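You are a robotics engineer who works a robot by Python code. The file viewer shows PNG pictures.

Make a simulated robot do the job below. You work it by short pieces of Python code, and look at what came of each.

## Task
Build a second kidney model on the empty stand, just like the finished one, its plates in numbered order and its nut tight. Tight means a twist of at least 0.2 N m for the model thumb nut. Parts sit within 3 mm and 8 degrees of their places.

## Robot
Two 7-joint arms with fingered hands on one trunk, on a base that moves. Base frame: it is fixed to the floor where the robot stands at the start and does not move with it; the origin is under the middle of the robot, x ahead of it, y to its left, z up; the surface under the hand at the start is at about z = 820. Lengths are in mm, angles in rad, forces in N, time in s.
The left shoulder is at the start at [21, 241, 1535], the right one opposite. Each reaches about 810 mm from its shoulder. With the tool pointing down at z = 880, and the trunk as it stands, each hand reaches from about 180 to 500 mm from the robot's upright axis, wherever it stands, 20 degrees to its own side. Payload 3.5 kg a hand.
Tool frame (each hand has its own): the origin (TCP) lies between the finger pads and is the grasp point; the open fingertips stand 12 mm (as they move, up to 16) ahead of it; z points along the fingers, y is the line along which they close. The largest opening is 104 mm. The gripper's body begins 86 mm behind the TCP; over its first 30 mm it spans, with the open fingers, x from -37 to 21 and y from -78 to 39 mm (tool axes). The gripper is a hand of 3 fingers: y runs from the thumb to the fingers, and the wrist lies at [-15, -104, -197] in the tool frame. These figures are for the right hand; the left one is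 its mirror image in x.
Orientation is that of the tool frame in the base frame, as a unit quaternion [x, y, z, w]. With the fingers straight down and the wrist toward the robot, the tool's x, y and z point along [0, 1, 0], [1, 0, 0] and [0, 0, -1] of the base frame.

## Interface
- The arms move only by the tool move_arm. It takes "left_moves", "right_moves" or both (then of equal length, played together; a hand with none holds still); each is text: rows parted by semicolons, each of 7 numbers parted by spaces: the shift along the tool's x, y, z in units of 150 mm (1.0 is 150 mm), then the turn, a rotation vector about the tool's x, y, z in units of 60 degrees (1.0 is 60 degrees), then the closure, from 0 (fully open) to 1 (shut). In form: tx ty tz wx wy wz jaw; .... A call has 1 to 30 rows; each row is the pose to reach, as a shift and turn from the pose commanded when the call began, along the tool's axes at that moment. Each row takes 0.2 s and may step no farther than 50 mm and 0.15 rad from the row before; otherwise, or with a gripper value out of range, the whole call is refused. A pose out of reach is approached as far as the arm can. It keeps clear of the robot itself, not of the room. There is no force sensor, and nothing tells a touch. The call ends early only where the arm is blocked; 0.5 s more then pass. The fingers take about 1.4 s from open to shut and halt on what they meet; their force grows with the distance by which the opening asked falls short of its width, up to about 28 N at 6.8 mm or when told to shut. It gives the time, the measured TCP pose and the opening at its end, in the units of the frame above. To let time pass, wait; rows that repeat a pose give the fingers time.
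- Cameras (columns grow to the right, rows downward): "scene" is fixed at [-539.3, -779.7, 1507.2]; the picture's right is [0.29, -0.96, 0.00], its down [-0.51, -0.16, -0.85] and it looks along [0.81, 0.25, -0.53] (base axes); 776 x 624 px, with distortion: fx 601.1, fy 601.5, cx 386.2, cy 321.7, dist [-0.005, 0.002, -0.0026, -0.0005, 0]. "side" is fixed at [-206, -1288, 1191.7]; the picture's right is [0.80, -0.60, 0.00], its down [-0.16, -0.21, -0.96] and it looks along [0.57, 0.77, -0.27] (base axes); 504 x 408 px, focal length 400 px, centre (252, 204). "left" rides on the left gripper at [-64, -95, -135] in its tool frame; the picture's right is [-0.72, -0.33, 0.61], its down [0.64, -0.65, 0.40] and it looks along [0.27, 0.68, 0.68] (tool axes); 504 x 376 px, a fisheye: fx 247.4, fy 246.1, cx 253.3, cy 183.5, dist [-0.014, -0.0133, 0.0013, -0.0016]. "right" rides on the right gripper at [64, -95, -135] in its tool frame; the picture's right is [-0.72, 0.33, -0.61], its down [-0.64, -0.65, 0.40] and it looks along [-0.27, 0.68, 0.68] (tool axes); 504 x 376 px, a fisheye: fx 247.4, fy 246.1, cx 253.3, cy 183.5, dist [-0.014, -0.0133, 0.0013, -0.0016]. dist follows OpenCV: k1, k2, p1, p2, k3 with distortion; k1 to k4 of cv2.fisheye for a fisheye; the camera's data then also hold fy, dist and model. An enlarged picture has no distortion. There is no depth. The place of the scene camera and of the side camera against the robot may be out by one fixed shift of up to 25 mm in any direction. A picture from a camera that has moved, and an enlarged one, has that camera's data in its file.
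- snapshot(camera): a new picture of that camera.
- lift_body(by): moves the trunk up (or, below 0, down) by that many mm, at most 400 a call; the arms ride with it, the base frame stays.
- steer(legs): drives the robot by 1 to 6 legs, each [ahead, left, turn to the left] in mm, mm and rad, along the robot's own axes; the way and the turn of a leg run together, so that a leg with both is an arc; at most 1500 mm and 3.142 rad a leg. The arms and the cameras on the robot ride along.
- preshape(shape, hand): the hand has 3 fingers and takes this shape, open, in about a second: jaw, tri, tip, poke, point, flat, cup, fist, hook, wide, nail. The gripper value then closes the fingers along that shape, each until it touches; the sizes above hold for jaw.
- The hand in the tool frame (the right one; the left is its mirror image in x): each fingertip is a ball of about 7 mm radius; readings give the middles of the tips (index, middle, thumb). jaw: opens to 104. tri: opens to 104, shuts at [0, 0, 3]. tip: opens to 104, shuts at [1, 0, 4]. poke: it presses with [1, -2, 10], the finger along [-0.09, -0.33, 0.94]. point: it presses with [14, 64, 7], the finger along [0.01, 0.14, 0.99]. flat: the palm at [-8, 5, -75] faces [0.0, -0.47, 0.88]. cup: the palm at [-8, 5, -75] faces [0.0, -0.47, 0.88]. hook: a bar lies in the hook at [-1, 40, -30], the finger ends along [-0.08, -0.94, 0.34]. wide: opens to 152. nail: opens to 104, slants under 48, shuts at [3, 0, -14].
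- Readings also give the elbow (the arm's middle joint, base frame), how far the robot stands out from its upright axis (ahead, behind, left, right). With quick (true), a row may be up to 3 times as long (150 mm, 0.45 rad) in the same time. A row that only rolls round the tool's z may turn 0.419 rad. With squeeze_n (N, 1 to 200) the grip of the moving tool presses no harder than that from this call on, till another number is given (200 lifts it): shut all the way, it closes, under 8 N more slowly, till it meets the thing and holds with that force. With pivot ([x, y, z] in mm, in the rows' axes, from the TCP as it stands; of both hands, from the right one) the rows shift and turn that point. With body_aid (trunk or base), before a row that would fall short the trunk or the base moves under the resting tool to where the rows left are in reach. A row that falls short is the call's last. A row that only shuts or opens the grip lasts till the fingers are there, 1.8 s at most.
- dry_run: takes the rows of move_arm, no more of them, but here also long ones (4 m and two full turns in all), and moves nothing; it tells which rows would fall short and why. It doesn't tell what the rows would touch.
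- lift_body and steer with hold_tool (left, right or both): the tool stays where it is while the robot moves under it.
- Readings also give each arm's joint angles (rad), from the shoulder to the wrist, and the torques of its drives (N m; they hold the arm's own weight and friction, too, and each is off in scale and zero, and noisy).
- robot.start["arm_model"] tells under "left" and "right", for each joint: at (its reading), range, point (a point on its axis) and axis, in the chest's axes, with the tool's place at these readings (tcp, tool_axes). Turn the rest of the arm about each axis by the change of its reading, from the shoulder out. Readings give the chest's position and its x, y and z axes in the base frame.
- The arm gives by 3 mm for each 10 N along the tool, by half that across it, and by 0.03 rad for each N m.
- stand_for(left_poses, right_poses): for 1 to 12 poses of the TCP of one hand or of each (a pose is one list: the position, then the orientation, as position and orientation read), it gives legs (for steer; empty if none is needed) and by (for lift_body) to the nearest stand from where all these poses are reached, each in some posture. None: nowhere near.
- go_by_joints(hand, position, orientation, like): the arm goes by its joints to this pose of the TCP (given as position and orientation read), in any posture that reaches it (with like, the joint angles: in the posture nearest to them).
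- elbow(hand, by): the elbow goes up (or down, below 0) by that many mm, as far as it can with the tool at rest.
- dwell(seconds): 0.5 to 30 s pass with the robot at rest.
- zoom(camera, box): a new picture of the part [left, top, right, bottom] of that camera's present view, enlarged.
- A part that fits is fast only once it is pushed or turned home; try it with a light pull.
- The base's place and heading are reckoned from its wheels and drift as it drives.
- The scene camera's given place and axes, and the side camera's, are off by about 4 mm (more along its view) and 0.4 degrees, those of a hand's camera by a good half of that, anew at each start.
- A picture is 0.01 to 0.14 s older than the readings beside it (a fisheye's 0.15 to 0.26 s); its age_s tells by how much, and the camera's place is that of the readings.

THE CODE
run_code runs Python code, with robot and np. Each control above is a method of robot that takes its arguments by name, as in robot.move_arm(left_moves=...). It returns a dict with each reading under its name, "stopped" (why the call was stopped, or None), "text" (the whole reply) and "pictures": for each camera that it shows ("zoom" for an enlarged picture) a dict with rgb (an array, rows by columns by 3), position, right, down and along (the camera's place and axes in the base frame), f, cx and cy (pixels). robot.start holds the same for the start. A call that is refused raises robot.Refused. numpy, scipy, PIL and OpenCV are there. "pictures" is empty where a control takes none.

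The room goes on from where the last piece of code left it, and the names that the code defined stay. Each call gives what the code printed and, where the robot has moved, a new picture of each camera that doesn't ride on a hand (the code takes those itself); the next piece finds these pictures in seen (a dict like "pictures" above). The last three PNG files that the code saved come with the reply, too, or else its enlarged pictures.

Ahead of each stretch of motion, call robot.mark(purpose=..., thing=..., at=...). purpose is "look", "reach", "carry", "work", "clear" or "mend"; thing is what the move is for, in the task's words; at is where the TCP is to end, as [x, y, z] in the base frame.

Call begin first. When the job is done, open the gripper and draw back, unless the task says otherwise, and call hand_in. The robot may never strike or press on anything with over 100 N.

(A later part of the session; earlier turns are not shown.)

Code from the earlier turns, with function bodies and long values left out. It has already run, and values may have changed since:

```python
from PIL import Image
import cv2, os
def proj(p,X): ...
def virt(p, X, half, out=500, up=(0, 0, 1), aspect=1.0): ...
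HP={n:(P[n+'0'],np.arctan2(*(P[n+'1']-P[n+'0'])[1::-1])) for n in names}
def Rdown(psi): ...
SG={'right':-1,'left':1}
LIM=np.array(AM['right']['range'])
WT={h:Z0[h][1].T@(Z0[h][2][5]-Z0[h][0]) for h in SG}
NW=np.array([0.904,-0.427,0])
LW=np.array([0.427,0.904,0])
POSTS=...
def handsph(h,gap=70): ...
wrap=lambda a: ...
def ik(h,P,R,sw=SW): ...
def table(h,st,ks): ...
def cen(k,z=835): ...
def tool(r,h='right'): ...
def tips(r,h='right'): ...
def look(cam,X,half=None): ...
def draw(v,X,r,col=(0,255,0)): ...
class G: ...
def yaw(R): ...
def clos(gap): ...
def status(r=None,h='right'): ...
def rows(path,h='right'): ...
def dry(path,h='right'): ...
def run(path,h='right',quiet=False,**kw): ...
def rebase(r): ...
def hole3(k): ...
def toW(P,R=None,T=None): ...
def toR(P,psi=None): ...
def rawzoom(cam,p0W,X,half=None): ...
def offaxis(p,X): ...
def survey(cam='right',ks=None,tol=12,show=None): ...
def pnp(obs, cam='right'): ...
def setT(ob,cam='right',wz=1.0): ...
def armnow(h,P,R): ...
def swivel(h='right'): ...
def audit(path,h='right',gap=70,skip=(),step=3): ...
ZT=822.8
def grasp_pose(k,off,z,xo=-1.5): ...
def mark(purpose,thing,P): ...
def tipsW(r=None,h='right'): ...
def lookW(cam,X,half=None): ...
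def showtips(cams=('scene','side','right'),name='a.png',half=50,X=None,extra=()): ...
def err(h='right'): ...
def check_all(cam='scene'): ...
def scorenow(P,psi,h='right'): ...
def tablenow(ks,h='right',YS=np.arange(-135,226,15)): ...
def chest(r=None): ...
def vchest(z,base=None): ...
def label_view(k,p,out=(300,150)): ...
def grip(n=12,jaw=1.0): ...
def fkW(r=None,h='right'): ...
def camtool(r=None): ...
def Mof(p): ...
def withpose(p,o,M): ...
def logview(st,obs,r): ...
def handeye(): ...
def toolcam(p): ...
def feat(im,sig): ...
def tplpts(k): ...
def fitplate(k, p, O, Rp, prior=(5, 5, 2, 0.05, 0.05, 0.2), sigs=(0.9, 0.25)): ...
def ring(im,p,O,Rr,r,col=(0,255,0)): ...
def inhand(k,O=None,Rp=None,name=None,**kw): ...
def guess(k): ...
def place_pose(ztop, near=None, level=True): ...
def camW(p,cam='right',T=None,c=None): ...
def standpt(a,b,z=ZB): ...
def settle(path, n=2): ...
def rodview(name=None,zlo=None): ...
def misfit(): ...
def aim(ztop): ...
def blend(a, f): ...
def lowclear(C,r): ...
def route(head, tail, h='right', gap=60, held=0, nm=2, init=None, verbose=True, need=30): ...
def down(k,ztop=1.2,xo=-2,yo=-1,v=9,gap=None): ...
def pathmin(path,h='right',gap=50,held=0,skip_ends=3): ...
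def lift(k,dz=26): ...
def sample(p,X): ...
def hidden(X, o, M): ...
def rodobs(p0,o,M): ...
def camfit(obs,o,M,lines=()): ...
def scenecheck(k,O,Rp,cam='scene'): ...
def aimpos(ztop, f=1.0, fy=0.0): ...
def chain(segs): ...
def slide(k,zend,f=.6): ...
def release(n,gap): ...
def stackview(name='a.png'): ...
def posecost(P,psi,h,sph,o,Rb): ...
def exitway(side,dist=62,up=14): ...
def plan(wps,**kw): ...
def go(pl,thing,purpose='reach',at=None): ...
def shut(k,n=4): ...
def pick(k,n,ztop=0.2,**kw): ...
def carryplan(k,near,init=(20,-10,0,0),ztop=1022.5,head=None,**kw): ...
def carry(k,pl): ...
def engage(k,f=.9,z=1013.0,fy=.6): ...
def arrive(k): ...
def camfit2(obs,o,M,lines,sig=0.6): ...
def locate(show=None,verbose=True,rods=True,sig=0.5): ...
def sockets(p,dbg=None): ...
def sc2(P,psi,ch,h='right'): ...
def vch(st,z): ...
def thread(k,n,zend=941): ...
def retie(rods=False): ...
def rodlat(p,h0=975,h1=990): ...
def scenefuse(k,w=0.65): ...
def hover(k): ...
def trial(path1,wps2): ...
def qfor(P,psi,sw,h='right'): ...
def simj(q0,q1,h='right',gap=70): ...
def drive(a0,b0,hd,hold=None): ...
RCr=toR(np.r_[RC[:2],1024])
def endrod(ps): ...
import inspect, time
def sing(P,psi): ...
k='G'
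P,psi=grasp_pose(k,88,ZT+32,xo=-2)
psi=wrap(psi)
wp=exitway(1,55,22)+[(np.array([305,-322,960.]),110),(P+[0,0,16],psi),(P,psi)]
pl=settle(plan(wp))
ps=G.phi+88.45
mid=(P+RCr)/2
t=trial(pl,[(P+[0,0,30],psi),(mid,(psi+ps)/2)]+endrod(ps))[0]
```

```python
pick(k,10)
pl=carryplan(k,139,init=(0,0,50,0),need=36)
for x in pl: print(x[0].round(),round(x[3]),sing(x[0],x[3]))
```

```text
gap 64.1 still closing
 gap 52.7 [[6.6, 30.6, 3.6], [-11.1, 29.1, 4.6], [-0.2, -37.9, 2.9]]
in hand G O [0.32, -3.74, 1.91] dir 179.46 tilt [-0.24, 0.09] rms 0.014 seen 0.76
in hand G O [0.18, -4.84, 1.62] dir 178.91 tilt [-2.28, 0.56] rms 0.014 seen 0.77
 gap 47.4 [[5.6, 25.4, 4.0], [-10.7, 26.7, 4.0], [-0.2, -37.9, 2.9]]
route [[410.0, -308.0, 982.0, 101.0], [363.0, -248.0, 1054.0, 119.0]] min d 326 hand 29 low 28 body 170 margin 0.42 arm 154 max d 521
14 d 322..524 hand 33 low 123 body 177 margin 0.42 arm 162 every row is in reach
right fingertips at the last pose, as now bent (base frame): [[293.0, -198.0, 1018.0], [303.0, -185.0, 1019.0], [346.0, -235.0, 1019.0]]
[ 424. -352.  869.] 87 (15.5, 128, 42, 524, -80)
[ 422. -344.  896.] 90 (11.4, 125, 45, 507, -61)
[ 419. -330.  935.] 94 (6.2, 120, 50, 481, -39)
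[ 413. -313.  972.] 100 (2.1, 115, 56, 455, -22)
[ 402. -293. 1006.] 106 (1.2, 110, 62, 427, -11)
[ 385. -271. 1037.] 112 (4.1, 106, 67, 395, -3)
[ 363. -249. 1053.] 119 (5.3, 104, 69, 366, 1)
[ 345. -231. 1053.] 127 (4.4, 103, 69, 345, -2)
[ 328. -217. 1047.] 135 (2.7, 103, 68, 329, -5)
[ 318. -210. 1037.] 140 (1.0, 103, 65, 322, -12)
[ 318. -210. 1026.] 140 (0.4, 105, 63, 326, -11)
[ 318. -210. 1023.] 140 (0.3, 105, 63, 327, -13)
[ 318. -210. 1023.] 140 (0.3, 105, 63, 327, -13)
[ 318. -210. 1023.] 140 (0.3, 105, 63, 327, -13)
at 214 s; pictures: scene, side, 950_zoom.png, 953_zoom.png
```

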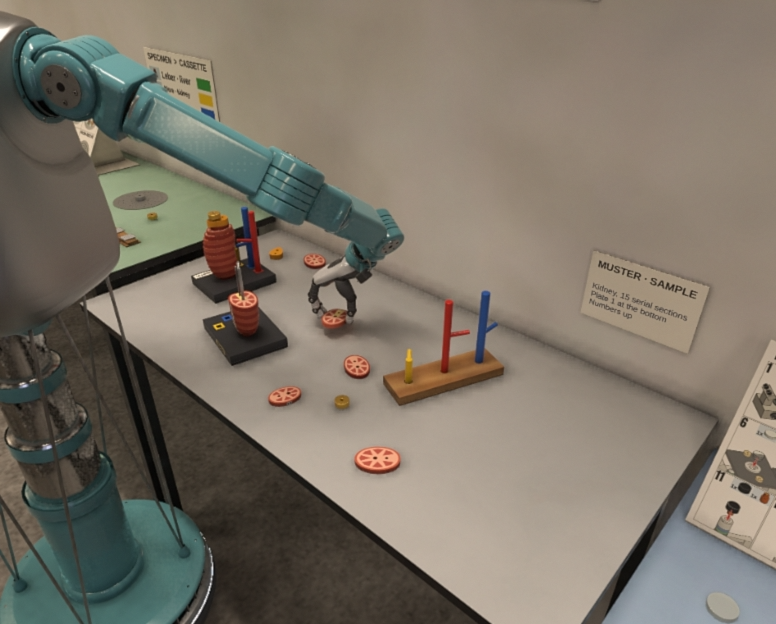

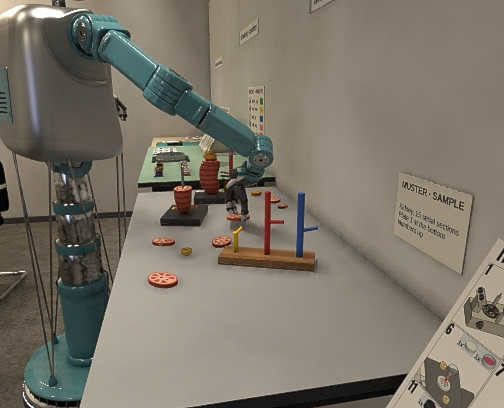

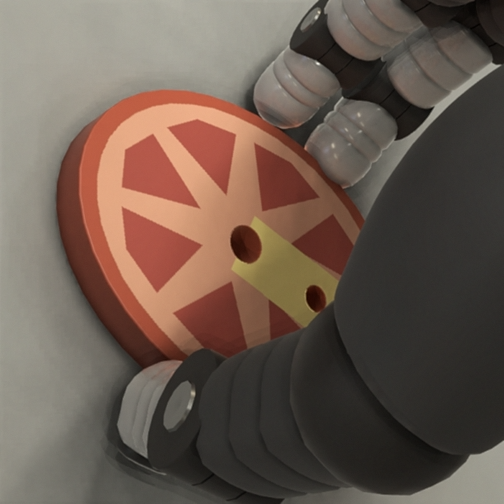

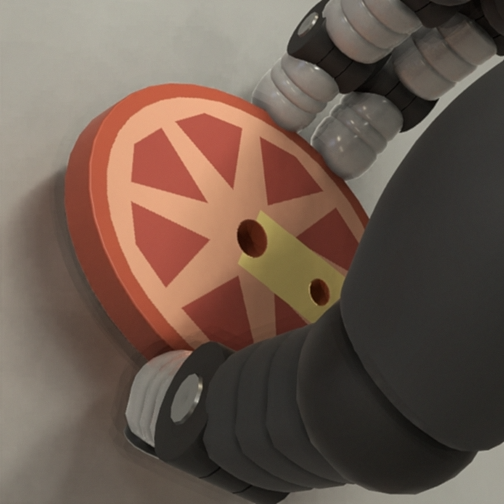

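```python
e=pl[-1];t=dry(pl+[(e[0]-[0,0,z],)+e[1:] for z in (20,40,60,82)]);print(t[:80]);assert t.startswith('every')
carry(k,pl)
```

```text
every row is in reach
right fingertips at the last pose, as now bent (base frame
t 216.8 stop None P [ 317.5 -210.5 1022.1] yaw 140.05 tilt [0.9, 1.05] gap 46.7 tips [[5.6, 25.4, 4.0], [-10.7, 26.7, 4.0], [0.1, -36.9, 3.4]] 
   q [-0.461, 1.712, -0.101, 2.145, -1.087, 1.134, 1.147] elb [227.6, -419.1, 1376.2] chest [85.0, 104.6, 1355.3] base [70.5, 103.6, 0.147]
swivel -29.999999999999996
in hand G O [-0.15, -4.84, 1.64] dir 179.01 tilt [-3.9, 0.74] rms 0.017 seen 0.76
 cam off [-0.1, -0.15, -0.67] [0.03, -0.19, 0.01] rms 0.009 sd [0.29, 0.71] ['J', 'red'] rod pts 2 stand [322.7, -217.43] 50.82
 scene: sideways -0.88, hand camera -0.20 (rod -0.40 q 108, rms 0.030 seen 0.99) used
 big hole off [-0.01, -0.67] top z 1021.8 yaw off -0.11 tilt [2.4, 0.48]
at 217 s; pictures: scene, side, a.png
```

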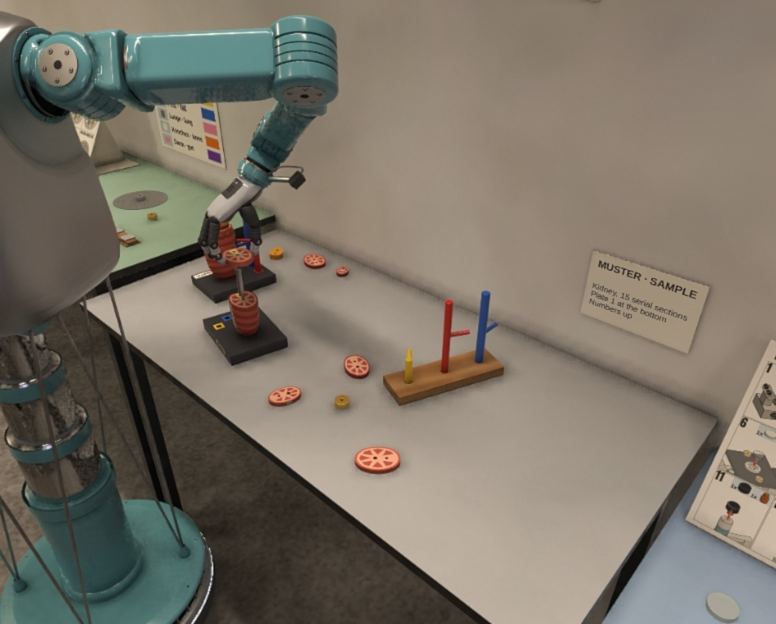

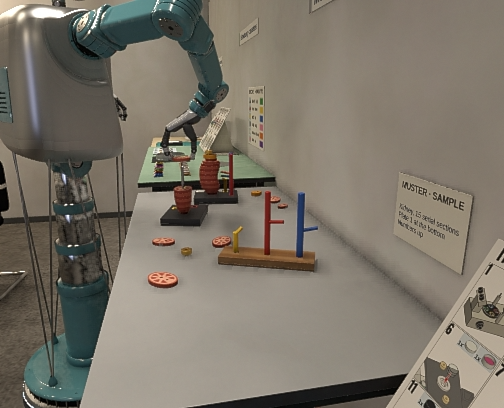

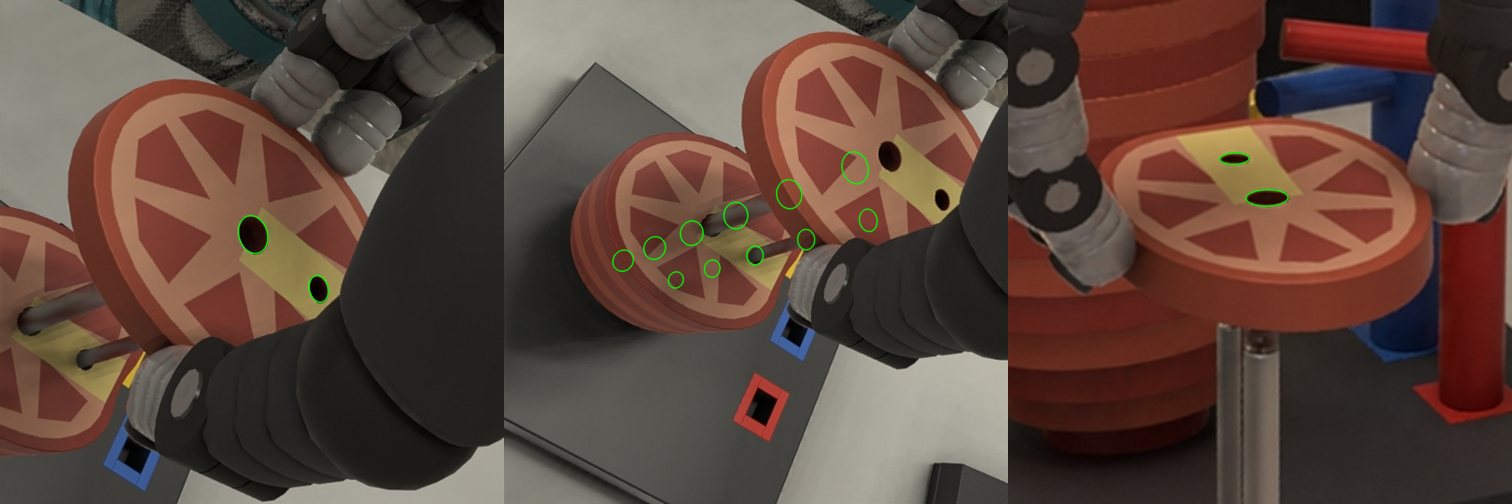

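```python
thread(k,10,zend=939)
```

```text
in hand G O [-0.17, -4.75, 1.78] dir 179.01 tilt [-3.88, 0.73] rms 0.016 seen 0.77
 cam off [0.28, -1.2, 0.09] [-0.08, -0.05, -0.01] rms 0.011 sd [0.63, 0.88] ['J', 'red'] rod pts 0 stand [322.61, -217.46] 50.82
 scene: sideways -0.15, hand camera -0.69 (rod -0.50 q 44, rms 0.030 seen 0.99) used
 big hole off [-0.32, -0.25] top z 1013.5 yaw off -0.07 tilt [2.55, 0.44]
 shift in grip 0.14 mm, 0.02 deg
engaged True
in hand G O [-0.1, -4.98, 1.5] dir 179.13 tilt [-3.78, 0.86] rms 0.036 seen 0.73
at 220 s; pictures: scene, side, a.png
```

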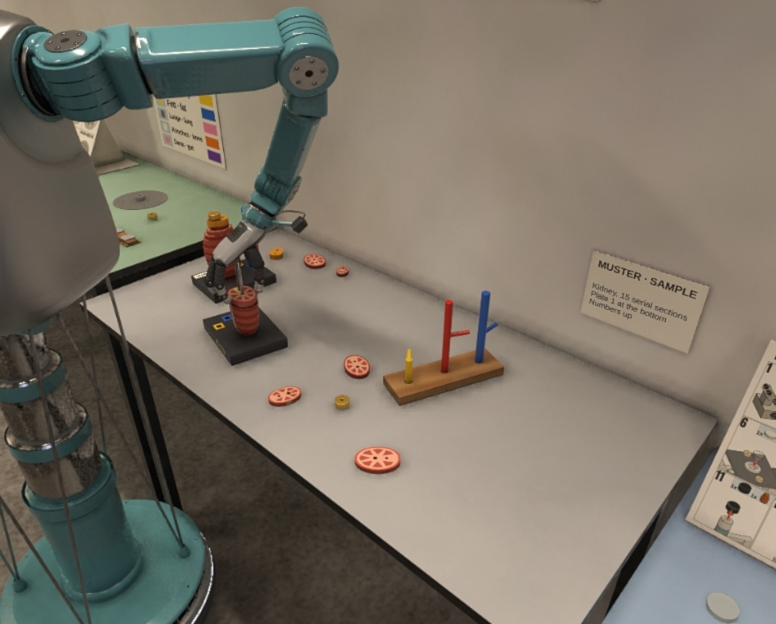

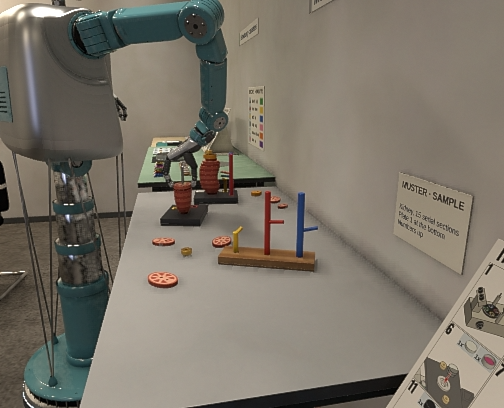

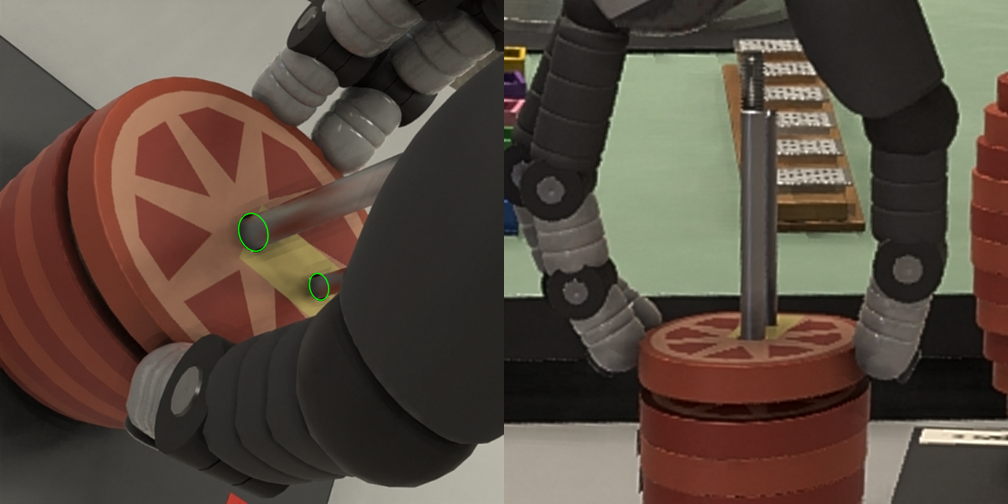

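```python
release(10,70); stackview(); status(); print(NW,LW)
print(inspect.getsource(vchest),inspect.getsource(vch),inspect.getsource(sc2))
for z in (1356,1320,1290,1260):
    G.vchest=None;G.vchest=vchest(z);print(z,G.vchest[0]);tablenow(['C','L','I','J','D','cap'])
G.vchest=None
```

```text
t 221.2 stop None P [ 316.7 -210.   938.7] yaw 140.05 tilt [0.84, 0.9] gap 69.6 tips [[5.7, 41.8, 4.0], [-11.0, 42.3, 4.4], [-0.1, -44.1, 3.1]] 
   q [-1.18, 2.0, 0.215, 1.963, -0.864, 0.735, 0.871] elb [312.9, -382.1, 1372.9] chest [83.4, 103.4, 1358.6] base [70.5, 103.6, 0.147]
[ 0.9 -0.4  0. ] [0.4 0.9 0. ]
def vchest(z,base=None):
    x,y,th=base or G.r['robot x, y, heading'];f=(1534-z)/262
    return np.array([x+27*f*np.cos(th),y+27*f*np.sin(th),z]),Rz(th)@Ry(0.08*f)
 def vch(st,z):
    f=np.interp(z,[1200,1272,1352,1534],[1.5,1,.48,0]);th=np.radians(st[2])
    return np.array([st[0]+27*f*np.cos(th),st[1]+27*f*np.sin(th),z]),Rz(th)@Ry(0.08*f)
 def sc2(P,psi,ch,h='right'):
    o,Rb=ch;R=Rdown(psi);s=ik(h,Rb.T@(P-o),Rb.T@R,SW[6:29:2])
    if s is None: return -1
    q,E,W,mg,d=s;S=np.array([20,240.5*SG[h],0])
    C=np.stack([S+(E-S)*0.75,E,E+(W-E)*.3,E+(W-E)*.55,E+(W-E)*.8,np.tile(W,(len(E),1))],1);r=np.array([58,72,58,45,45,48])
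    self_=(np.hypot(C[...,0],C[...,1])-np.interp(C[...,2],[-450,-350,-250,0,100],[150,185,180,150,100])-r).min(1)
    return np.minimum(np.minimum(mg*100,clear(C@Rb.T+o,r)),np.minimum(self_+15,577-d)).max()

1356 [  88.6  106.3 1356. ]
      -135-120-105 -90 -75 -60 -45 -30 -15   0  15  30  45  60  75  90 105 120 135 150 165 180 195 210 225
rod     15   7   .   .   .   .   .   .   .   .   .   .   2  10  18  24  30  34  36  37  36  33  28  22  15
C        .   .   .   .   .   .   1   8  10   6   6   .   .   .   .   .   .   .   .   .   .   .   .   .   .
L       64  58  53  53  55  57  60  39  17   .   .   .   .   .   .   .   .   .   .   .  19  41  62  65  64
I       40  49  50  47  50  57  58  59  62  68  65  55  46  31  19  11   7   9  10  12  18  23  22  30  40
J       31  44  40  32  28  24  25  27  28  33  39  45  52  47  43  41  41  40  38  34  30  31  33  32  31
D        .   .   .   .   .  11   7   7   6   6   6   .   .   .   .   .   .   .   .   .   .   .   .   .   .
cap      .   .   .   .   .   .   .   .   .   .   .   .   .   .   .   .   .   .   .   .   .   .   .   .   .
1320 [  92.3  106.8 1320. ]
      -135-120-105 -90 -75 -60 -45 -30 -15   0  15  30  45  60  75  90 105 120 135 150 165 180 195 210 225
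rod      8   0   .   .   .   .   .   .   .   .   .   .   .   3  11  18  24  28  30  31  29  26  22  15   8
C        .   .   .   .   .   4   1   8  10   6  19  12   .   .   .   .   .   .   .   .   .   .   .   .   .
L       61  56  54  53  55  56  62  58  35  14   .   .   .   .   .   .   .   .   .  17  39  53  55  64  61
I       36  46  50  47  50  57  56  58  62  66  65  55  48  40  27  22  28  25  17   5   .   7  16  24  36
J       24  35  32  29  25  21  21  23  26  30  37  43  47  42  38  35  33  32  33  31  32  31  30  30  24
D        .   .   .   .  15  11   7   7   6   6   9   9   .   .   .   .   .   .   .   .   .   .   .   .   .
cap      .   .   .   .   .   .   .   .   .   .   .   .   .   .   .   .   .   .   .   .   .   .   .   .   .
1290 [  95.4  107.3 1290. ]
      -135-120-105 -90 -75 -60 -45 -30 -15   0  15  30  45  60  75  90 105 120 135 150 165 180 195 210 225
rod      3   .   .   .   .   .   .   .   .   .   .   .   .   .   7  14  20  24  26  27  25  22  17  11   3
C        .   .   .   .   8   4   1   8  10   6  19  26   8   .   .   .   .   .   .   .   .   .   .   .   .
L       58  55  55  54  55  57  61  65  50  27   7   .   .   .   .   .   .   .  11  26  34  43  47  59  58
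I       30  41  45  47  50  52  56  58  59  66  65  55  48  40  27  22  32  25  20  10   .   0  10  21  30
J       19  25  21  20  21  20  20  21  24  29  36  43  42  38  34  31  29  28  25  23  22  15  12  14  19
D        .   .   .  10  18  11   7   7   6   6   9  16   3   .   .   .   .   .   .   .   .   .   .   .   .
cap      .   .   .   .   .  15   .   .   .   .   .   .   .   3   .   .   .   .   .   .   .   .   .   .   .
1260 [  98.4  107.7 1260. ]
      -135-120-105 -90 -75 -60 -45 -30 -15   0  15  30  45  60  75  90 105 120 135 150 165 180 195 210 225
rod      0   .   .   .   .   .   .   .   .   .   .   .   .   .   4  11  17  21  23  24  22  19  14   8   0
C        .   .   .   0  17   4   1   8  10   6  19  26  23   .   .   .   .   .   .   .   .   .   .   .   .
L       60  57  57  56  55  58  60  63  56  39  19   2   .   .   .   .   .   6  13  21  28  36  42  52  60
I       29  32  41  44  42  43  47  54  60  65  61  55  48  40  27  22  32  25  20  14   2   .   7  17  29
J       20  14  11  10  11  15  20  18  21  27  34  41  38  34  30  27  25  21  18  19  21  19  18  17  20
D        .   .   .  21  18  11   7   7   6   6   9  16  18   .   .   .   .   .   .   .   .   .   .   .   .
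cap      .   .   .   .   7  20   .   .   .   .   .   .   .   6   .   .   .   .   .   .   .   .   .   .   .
at 221 s; pictures: scene, side, a.png
```

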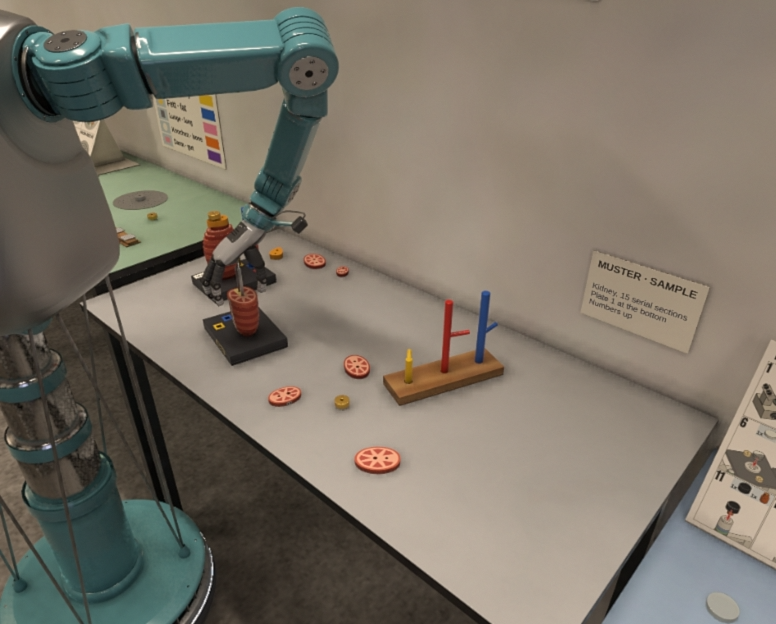

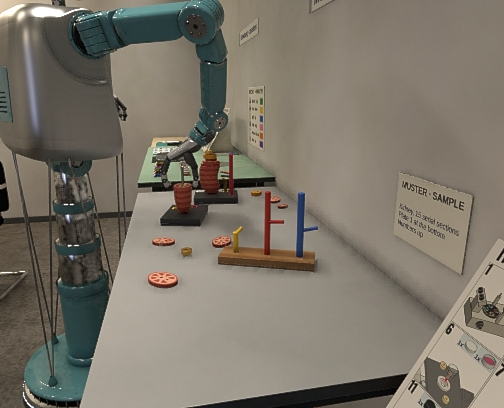

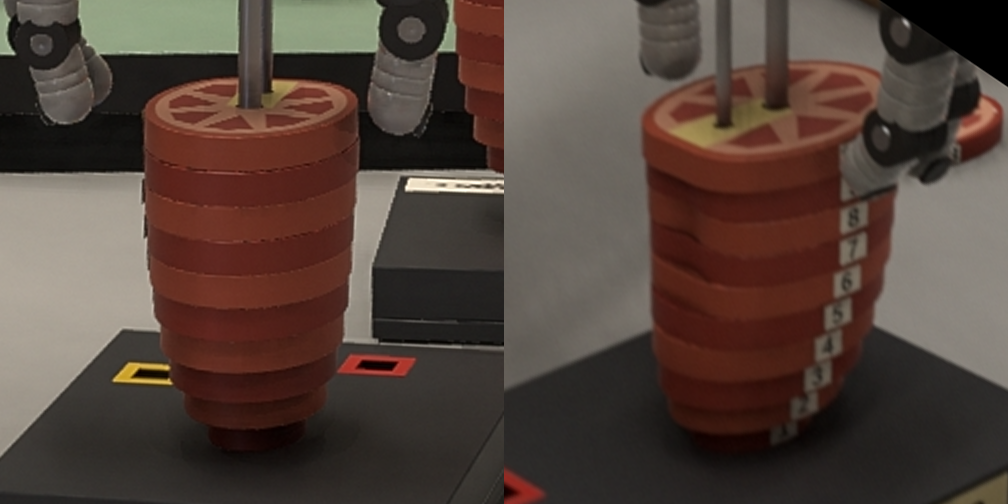

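```python
def why(P,psi,gap):
    c,r=handsph('right',gap);C=P+c@Rdown(psi).T;o=[]
    w=792-C@NW-r;o.append(('wall',w.min().round(),int(w.argmin())))
    for k,(x,y,z,rr) in POSTS.items():
        d=np.sqrt(np.maximum(np.hypot(C[:,0]-x,C[:,1]-y)-rr,0)**2+np.maximum(C[:,2]-z,0)**2)-r
        if d.min()<45:o.append((k,d.min().round(),int(d.argmin())))
    return o
print(NW.tolist())
for k,gap in (('C',70),('D',46),('cap',50)):
    print(k,cen(k),np.degrees(HP[k][1]))
    for off in range(60,135,5):
        psi=np.degrees(HP[k][1])+off;s=[]
        for z in (1356,1320,1290,1260):
            G.vchest=None;G.vchest=vchest(z);s.append(round(scorenow(cen(k),psi)[0]))
        G.vchest=None
        print('  ',off,round(psi),s,why(cen(k,830),psi,gap))
```

```text
[0.904, -0.427, 0.0]
C [ 699.7 -197.9  835. ] -137.60451929630028
   60 -78 [-1, -1, 5, 21] [('wall', 30.0, 6), ('sred', 41.0, 13), ('sblue', 34.0, 13)]
   65 -73 [-1, -5, 13, 15] [('wall', 27.0, 6), ('sred', 36.0, 13), ('sblue', 31.0, 13)]
   70 -68 [-1, 3, 10, 10] [('wall', 25.0, 6), ('sred', 31.0, 13), ('sblue', 28.0, 13)]
   75 -63 [-1, 6, 6, 6] [('wall', 23.0, 6), ('sred', 27.0, 13), ('sblue', 27.0, 13)]
   80 -58 [-1, 4, 4, 4] [('wall', 21.0, 6), ('sred', 24.0, 13), ('sblue', 26.0, 13)]
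   85 -53 [-1, 4, 4, 4] [('wall', 19.0, 6), ('sred', 22.0, 13), ('sblue', 27.0, 13)]
   90 -48 [2, 2, 2, 2] [('wall', 18.0, 6), ('sred', 22.0, 13), ('sblue', 29.0, 13)]
   95 -43 [1, 1, 1, 1] [('wall', 18.0, 6), ('sred', 22.0, 13), ('sblue', 33.0, 13)]
   100 -38 [3, 3, 3, 3] [('wall', 17.0, 6), ('sred', 24.0, 13), ('sblue', 28.0, 15)]
   105 -33 [6, 6, 6, 6] [('wall', 17.0, 6), ('sred', 27.0, 13), ('sblue', 25.0, 15)]
   110 -28 [11, 11, 11, 11] [('wall', 18.0, 6), ('sred', 25.0, 15), ('sblue', 20.0, 14)]
   115 -23 [17, 17, 17, 17] [('wall', 17.0, 7), ('sred', 22.0, 15), ('sblue', 14.0, 14)]
   120 -18 [21, 24, 24, 24] [('wall', 17.0, 7), ('sred', 19.0, 14), ('sblue', 11.0, 14)]
   125 -13 [21, 31, 31, 31] [('wall', 16.0, 7), ('sred', 12.0, 14), ('sblue', 10.0, 14)]
   130 -8 [20, 39, 39, 39] [('wall', 16.0, 7), ('sred', 7.0, 14), ('sblue', 13.0, 14)]
D [ 669.3 -285.8  835. ] -169.45632962991183
   60 -109 [-1, -1, -1, -1] [('wall', -15.0, 14)]
   65 -104 [-1, -1, -1, 3] [('wall', -6.0, 14)]
   70 -99 [-1, -1, -5, 11] [('wall', 3.0, 14)]
   75 -94 [-1, -1, 4, 19] [('wall', 13.0, 14)]
   80 -89 [-1, -5, 12, 28] [('wall', 23.0, 14)]
   85 -84 [-1, 2, 20, 36] [('wall', 30.0, 6)]
   90 -79 [-1, 10, 27, 43] [('wall', 28.0, 6)]
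   95 -74 [-6, 17, 34, 42] [('wall', 26.0, 6)]
   100 -69 [1, 23, 41, 41] [('wall', 24.0, 6)]
   105 -64 [7, 29, 42, 42] [('wall', 23.0, 6)]
   110 -59 [12, 35, 45, 45] [('wall', 21.0, 6)]
   115 -54 [17, 40, 49, 49] [('wall', 20.0, 6)]
   120 -49 [21, 44, 54, 54] [('wall', 20.0, 6)]
   125 -44 [24, 48, 61, 61] [('wall', 19.0, 6)]
   130 -39 [27, 50, 68, 68] [('wall', 19.0, 6)]
cap [700.7 -89.9 835. ] -169.55142810760103
   60 -110 [-1, -1, -1, -1] [('wall', 40.0, 14)]
   65 -105 [-1, -1, -1, -1] [('wall', 49.0, 14)]
   70 -100 [-1, -1, -1, -1] [('wall', 58.0, 14)]
   75 -95 [-1, -1, -1, -1] [('wall', 68.0, 14)]
   80 -90 [-1, -1, -1, -1] [('wall', 78.0, 14)]
   85 -85 [-1, -1, -1, -1] [('wall', 84.0, 6)]
   90 -80 [-1, -1, -1, 0] [('wall', 82.0, 6)]
   95 -75 [-1, -1, -1, 8] [('wall', 80.0, 6), ('sblue', 40.0, 13)]
   100 -70 [-1, -1, 1, 17] [('wall', 78.0, 6), ('sblue', 33.0, 13)]
   105 -65 [-1, -1, 9, 25] [('wall', 76.0, 6), ('sblue', 27.0, 13)]
   110 -60 [-1, -1, 17, 25] [('wall', 75.0, 6), ('sblue', 20.0, 13)]
   115 -55 [-1, 7, 23, 23] [('wall', 74.0, 6), ('sred', 45.0, 13), ('sblue', 13.0, 13)]
   120 -50 [-1, 13, 21, 21] [('wall', 73.0, 6), ('sample', 40.0, 13), ('sred', 38.0, 13), ('sblue', 6.0, 13)]
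   125 -45 [-3, 15, 15, 15] [('wall', 73.0, 6), ('sample', 36.0, 13), ('sred', 31.0, 13), ('sblue', -1.0, 13)]
   130 -40 [2, 8, 8, 8] [('wall', 72.0, 6), ('sample', 33.0, 13), ('sred', 24.0, 13), ('sblue', -7.0, 13)]
at 221 s; pictures: none, as the robot has not moved
```

```python
Pw,Rw=toW(*G.cmd['right']);c,r=handsph('right',70);C=np.r_[Pw+c@Rw.T,[Pw+Rw@WT['right']]];r=np.r_[r,48];ims=[]
for cam in ('scene','side'):
    X=Pw+Rw@np.array([10,-70,-150]);v=virt(lookW(cam,X,150),X,150,out=700)
    for a,b in zip(C[10:],r[10:]):
        u=proj(v,a);rad=b*v['f']/np.linalg.norm(a-v['position']);cv2.circle(v['rgb'],tuple(int(x) for x in u),int(rad),(0,255,0),1)
    ims.append(v['rgb'])
Image.fromarray(np.hstack(ims)).save('a.png')
k='C';P,psi=grasp_pose(k,113,ZT+32,xo=-2);psi=wrap(psi);print(P,psi)
P0=G.cmd['right'][0];ps0=G.psi['right']
cands={}
for nm_,head in dict(side=exitway(1,55,30),up=[(P0+[0,0,45],ps0),(P0+[0,0,90],ps0)],back=exitway(-1,70,40)).items():
    wp=route(head,[(P+[0,0,85],psi),(P+[0,0,40],psi),(P,psi)],gap=70,need=36,init=(0,-60,40,0))
    pl=settle(plan(wp));cands[nm_]=pl;print(nm_,len(pl),pathmin(pl),dry(pl)[:150])
```

```text
[ 698.9 -188.5  853.5] -24.1529664007804
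route [[344.0, -263.0, 1073.0, 93.0], [528.0, -231.0, 1014.0, 34.0]] min d 332 hand 32 low 105 body 171 margin 0.25 arm 55 max d 486
side 29 d 332..552 hand 27 low 53 body 189 margin 0.24 arm 56 right hand would fall short: row 21, 22, 23, 24, 25, 26, 27, 28, 29 (row 21: joint 1, 2 at its end (1 is at the shoulder); short by 25.0 mm and 0.122 
route [[440.0, -191.0, 1017.0, 85.0], [569.0, -189.0, 982.0, 31.0]] min d 335 hand 30 low 101 body 162 margin 0.66 arm 53 max d 492
up 29 d 328..552 hand 24 low 53 body 173 margin 0.66 arm 54 right hand would fall short: row 20, 21, 22, 23, 24, 25, 26, 27, 28, 29 (row 20: joint 1, 2 at its end (1 is at the shoulder); short by 22.0 mm and 0.
route [[470.0, -182.0, 966.0, 85.0], [582.0, -196.0, 952.0, 30.0]] min d 378 hand 28 low 97 body 158 margin 0.78 arm 53 max d 495
back 29 d 360..552 hand 27 low 53 body 174 margin 0.78 arm 53 right hand would fall short: row 17, 18, 19, 20, 21, 22, 23, 24, 25, 26, 27, 28, 29 (row 17: joint 1 at its end (1 is at the shoulder); short by 17.0
at 221 s; pictures: scene, side, a.png
```

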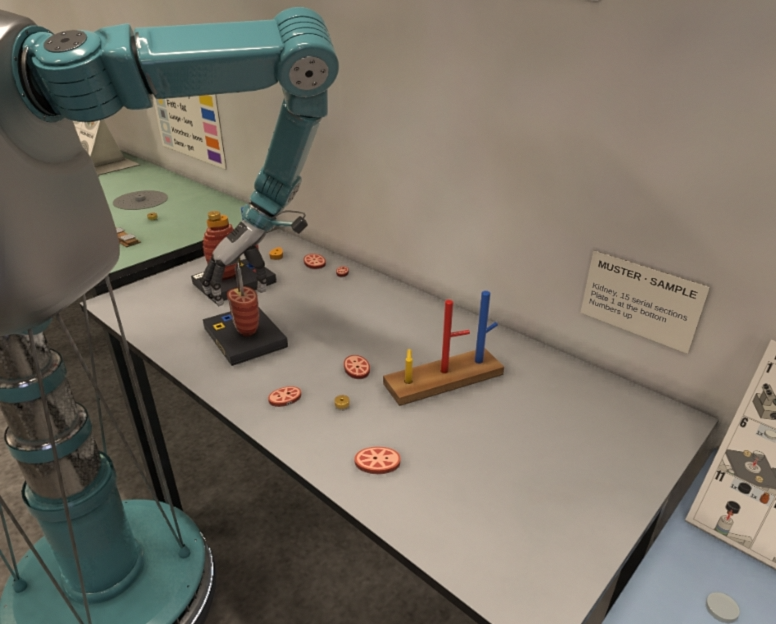

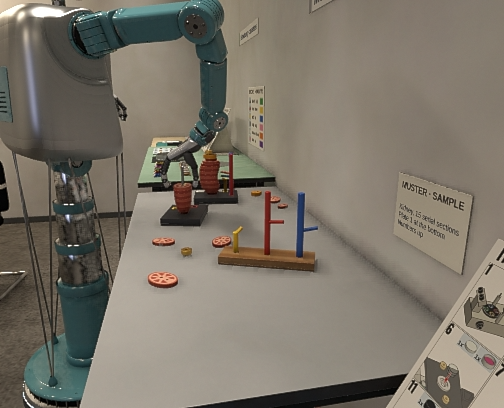

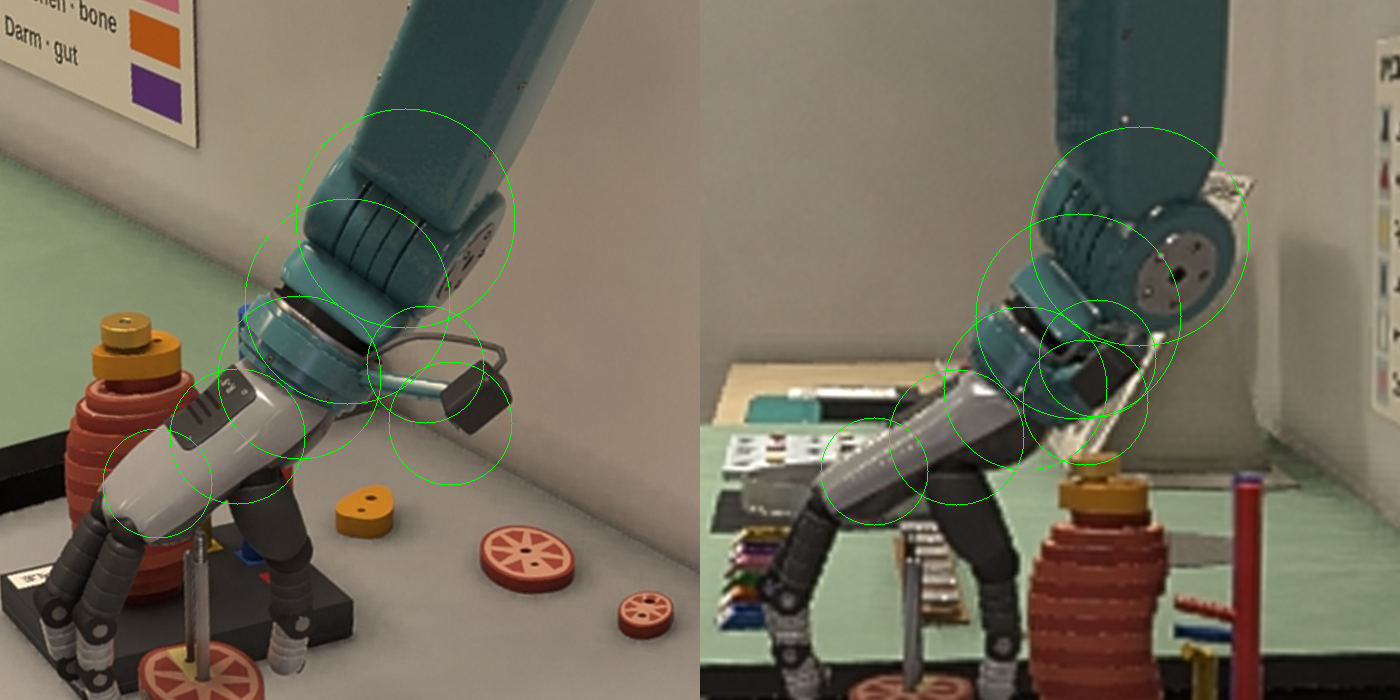

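```python
_hs=handsph
def handsph(h,gap=70):
    c,r=_hs(h,gap);c=c.copy();r=r.copy();c[14]=[-SG[h]*67,-103,-143];r[14]=22;return c,r
for off in range(100,125,3):
    ps=np.degrees(HP['C'][1])+off;print(off,round(ps),round(scorenow(cen('C'),ps)[0]),why(cen('C',830),ps,70))
res=[]
for m1 in [(305,-322,965,110),(320,-320,985,108),(330,-310,1000,105)]:
  for m2 in [(430,-360,930,70),(430,-330,960,62),(460,-360,930,55),(420,-380,900,70)]:
    wp=exitway(1,55,28)+[(np.array(m1[:3],float),m1[3]),(np.array(m2[:3],float),m2[3]),(np.array([610,-255,935.]),5),(P+[-8,-6,60],psi+2),(P+[0,0,25],psi),(P,psi)]
    pl=settle(plan(wp));t=dry(pl);print(m1,m2,len(pl),pathmin(pl),t[:50])
```

```text
100 -38 3 [('wall', 17.0, 6), ('sred', 24.0, 13), ('sblue', 28.0, 15)]
103 -35 4 [('wall', 17.0, 6), ('sred', 26.0, 13), ('sblue', 26.0, 15)]
106 -32 7 [('wall', 17.0, 6), ('sred', 28.0, 13), ('sblue', 24.0, 14)]
109 -29 9 [('wall', 18.0, 6), ('sred', 26.0, 15), ('sblue', 19.0, 14)]
112 -26 13 [('wall', 18.0, 6), ('sred', 24.0, 15), ('sblue', 14.0, 14)]
115 -23 14 [('wall', 17.0, 7), ('sred', 22.0, 15), ('sblue', 10.0, 14)]
118 -20 15 [('wall', 17.0, 7), ('sred', 19.0, 14), ('sblue', 8.0, 14)]
121 -17 15 [('wall', 16.0, 7), ('sred', 14.0, 14), ('sblue', 6.0, 14)]
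124 -14 15 [('wall', 16.0, 7), ('sred', 9.0, 14), ('sblue', 6.0, 14)]
(305, -322, 965, 110) (430, -360, 930, 70) 28 d 352..552 hand 28 low 53 body 218 margin 0.35 arm 51 right hand would fall short: row 21, 22, 23, 24, 2
(305, -322, 965, 110) (430, -330, 960, 62) 28 d 352..552 hand 28 low 53 body 221 margin 0.34 arm 51 right hand would fall short: row 17, 18, 19, 20, 2
(305, -322, 965, 110) (460, -360, 930, 55) 28 d 352..552 hand 28 low 53 body 218 margin 0.35 arm 51 right hand would fall short: row 21, 22, 23, 24, 2
(305, -322, 965, 110) (420, -380, 900, 70) 28 d 352..552 hand 28 low 53 body 216 margin 0.35 arm 51 right hand would fall short: row 21, 22, 23, 24, 2
(320, -320, 985, 108) (430, -360, 930, 70) 28 d 352..552 hand 28 low 53 body 216 margin 0.34 arm 51 right hand would fall short: row 21, 22, 23, 24, 2
(320, -320, 985, 108) (430, -330, 960, 62) 28 d 352..552 hand 28 low 53 body 219 margin 0.34 arm 51 right hand would fall short: row 17, 18, 19, 20, 2
(320, -320, 985, 108) (460, -360, 930, 55) 28 d 352..552 hand 28 low 53 body 216 margin 0.34 arm 51 right hand would fall short: row 21, 22, 23, 24, 2
(320, -320, 985, 108) (420, -380, 900, 70) 28 d 352..552 hand 28 low 53 body 214 margin 0.34 arm 51 right hand would fall short: row 21, 22, 23, 24, 2
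(330, -310, 1000, 105) (430, -360, 930, 70) 28 d 352..552 hand 28 low 53 body 211 margin 0.32 arm 51 right hand would fall short: row 21, 22, 23, 24, 2
(330, -310, 1000, 105) (430, -330, 960, 62) 28 d 352..552 hand 28 low 53 body 214 margin 0.33 arm 51 right hand would fall short: row 21, 22, 23, 24, 2
(330, -310, 1000, 105) (460, -360, 930, 55) 28 d 352..552 hand 28 low 53 body 212 margin 0.32 arm 51 right hand would fall short: row 21, 22, 23, 24, 2
(330, -310, 1000, 105) (420, -380, 900, 70) 28 d 352..552 hand 28 low 53 body 210 margin 0.32 arm 51 right hand would fall short: row 21, 22, 23, 24, 2
at 221 s; pictures: scene, side
```

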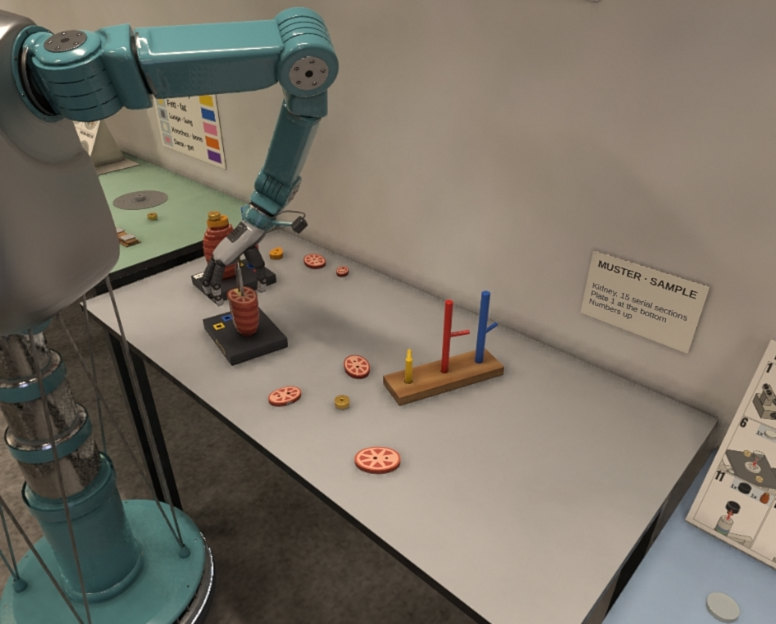

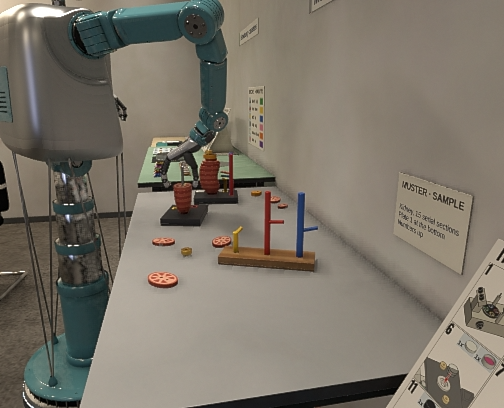

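```python
k='C';P,psi=grasp_pose(k,111,ZT+32,xo=-2);psi=wrap(psi)
tail=[(np.array([615,-260,915.]),3),(P+[-8,-8,45],psi+2),(P+[0,0,20],psi),(P,psi)]
ok=[]
for m1 in [(305,-322,960,110),(290,-335,960,112)]:
  for m2 in [(420,-357,875,82),(430,-350,885,70),(400,-390,900,85),(440,-380,900,80),(460,-330,880,60)]:
    wp=exitway(1,55,24)+[(np.array(m1[:3],float),m1[3]),(np.array(m2[:3],float),m2[3])]+tail
    pl=settle(plan(wp));t=dry(pl);print(m1,m2,len(pl),pathmin(pl),t[:40],t[t.find('(row'):][:50] if not t.startswith('every') else '')
    if t.startswith('every'): ok.append(pl)
```

```text
(305, -322, 960, 110) (420, -357, 875, 82) 28 d 353..553 hand 30 low 32 body 219 margin 0.36 arm 49 right hand would fall short: row 21, 22, (row 21: joint 5, 7 at its end (1 is at the should
(305, -322, 960, 110) (430, -350, 885, 70) 28 d 353..553 hand 30 low 42 body 220 margin 0.37 arm 49 right hand would fall short: row 21, 22, (row 21: joint 5, 7 at its end (1 is at the should
(305, -322, 960, 110) (400, -390, 900, 85) 28 d 353..553 hand 30 low 52 body 217 margin 0.36 arm 49 right hand would fall short: row 21, 22, (row 21: joint 5, 7 at its end (1 is at the should
(305, -322, 960, 110) (440, -380, 900, 80) 28 d 353..553 hand 30 low 52 body 218 margin 0.36 arm 49 right hand would fall short: row 21, 22, (row 21: joint 5, 7 at its end (1 is at the should
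(305, -322, 960, 110) (460, -330, 880, 60) 28 d 353..553 hand 30 low 37 body 222 margin 0.37 arm 49 right hand would fall short: row 21, 22, (row 21: joint 5, 7 at its end (1 is at the should
(290, -335, 960, 112) (420, -357, 875, 82) 28 d 353..553 hand 30 low 32 body 223 margin 0.32 arm 49 right hand would fall short: row 21, 22, (row 21: joint 5, 7 at its end (1 is at the should
(290, -335, 960, 112) (430, -350, 885, 70) 28 d 353..553 hand 30 low 42 body 223 margin 0.32 arm 49 right hand would fall short: row 21, 22, (row 21: joint 5, 7 at its end (1 is at the should
(290, -335, 960, 112) (400, -390, 900, 85) 28 d 353..553 hand 30 low 52 body 220 margin 0.32 arm 49 right hand would fall short: row 21, 22, (row 21: joint 5, 7 at its end (1 is at the should
(290, -335, 960, 112) (440, -380, 900, 80) 28 d 353..553 hand 30 low 52 body 221 margin 0.32 arm 49 right hand would fall short: row 21, 22, (row 21: joint 5, 7 at its end (1 is at the should
(290, -335, 960, 112) (460, -330, 880, 60) 28 d 353..553 hand 30 low 37 body 224 margin 0.32 arm 49 right hand would fall short: row 21, 22, (row 21: joint 5, 7 at its end (1 is at the should
at 221 s; pictures: scene, side
```

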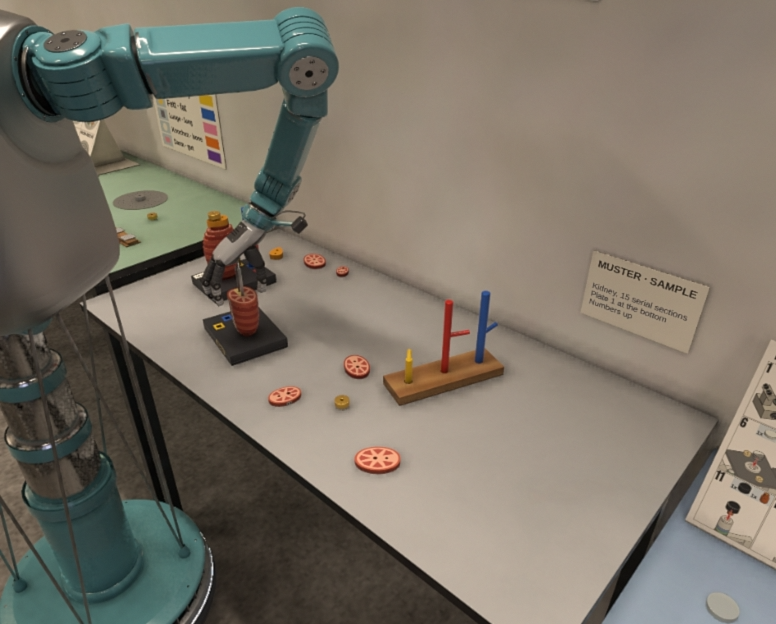

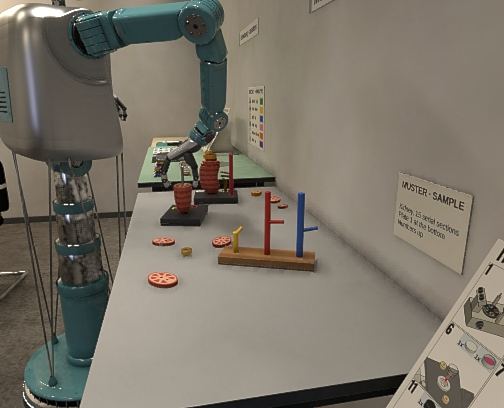

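```python
print({a:b for a,b in robot.dry_run(right_moves=rows(pl)).items() if a!='pictures'})
def wsing(P,psi):
    o,Rb=chest();s=ik('right',Rb.T@(P-o),Rb.T@Rdown(psi),np.radians(np.arange(20,175,2.)))
    if s is None: return None
    q=s[0];i=np.argmax(q[:,5]);j=np.argmax(q[:,1])
    return 'wr %.0f at sw %d | sh %.0f at sw %d'%(-np.degrees(q[i,5]),20+2*i,90-np.degrees(q[j,1]),20+2*j)
def metr(pl,gap=70,held=0):
    c,r=handsph('right',gap)
    if held: c=np.r_[c,[[held-6,0,6],[-held+6,0,6]]];r=np.r_[r,8,8]
    o,Rb=chest();e=np.array([posecost(P,psi,'right',(c,r),o,Rb) for P,R,j,psi in pl]);return e
def plen(pl): return np.linalg.norm(np.diff([G.cmd['right'][0]]+[x[0] for x in pl],axis=0),axis=1).sum()
rng=np.random.default_rng(1);ok=[];t0=time.time();n=0;fails={}
tail=[(P+[-10,-10,50],psi+2),(P+[0,0,20],psi),(P,psi)]
while time.time()-t0<70:
    m1=np.array([rng.uniform(290,380),rng.uniform(-340,-280),rng.uniform(950,1040)]);p1=rng.uniform(80,115)
    m2=np.array([rng.uniform(380,520),rng.uniform(-380,-220),rng.uniform(890,1030)]);p2=rng.uniform(30,70)
    m3=np.array([rng.uniform(520,620),rng.uniform(-400,-220),rng.uniform(880,980)]);p3=rng.uniform(-10,20)
    pl=settle(plan(exitway(1,55,26)+[(m1,p1),(m2,p2),(m3,p3)]+tail))
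    if len(pl)>30: continue
    e=metr(pl)[3:-5]
    if e[:,1].min()<28 or e[:,2].min()<30 or e[:,5].min()<35: continue
    t=dry(pl);n+=1
    if t.startswith('every'): ok.append((plen(pl),m1,p1,m2,p2,m3,p3))
    else: w=t[t.find('joint'):][:11];fails[w]=fails.get(w,0)+1
print(n,len(ok),fails)
for x in sorted(ok,key=lambda x:x[0])[:12]: print(round(x[0]),x[1].round(),round(x[2]),x[3].round(),round(x[4]),x[5].round(),round(x[6]))
```

```text
{'stopped': None, 'text': 'right hand would fall short: row 21, 22, 23, 24, 25, 26, 27, 28 (row 21: joint 5, 7 at its end (1 is at the shoulder); short by 20.0 mm and 0.105 rad; another posture of the arm reaches the last pose; with body_aid the robot looks for a place from which the rows are in reach)\nright fingertips at the last pose, as now bent (base frame): [[739.0, -203.0, 850.0], [732.0, -218.0, 850.0], [659.0, -170.0, 851.0]]', 'right hand would fall short': 'row 21, 22, 23, 24, 25, 26, 27, 28 (row 21: joint 5, 7 at its end (1 is at the shoulder); short by 20.0 mm and 0.105 rad; another posture of the arm reaches the last pose; with body_aid the robot looks for a place from which the rows are in reach)', 'right fingertips at the last pose, as now bent (base frame)': [[739.0, -203.0, 850.0], [732.0, -218.0, 850.0], [659.0, -170.0, 851.0]]}
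0 0 {}
at 221 s; pictures: scene, side
```

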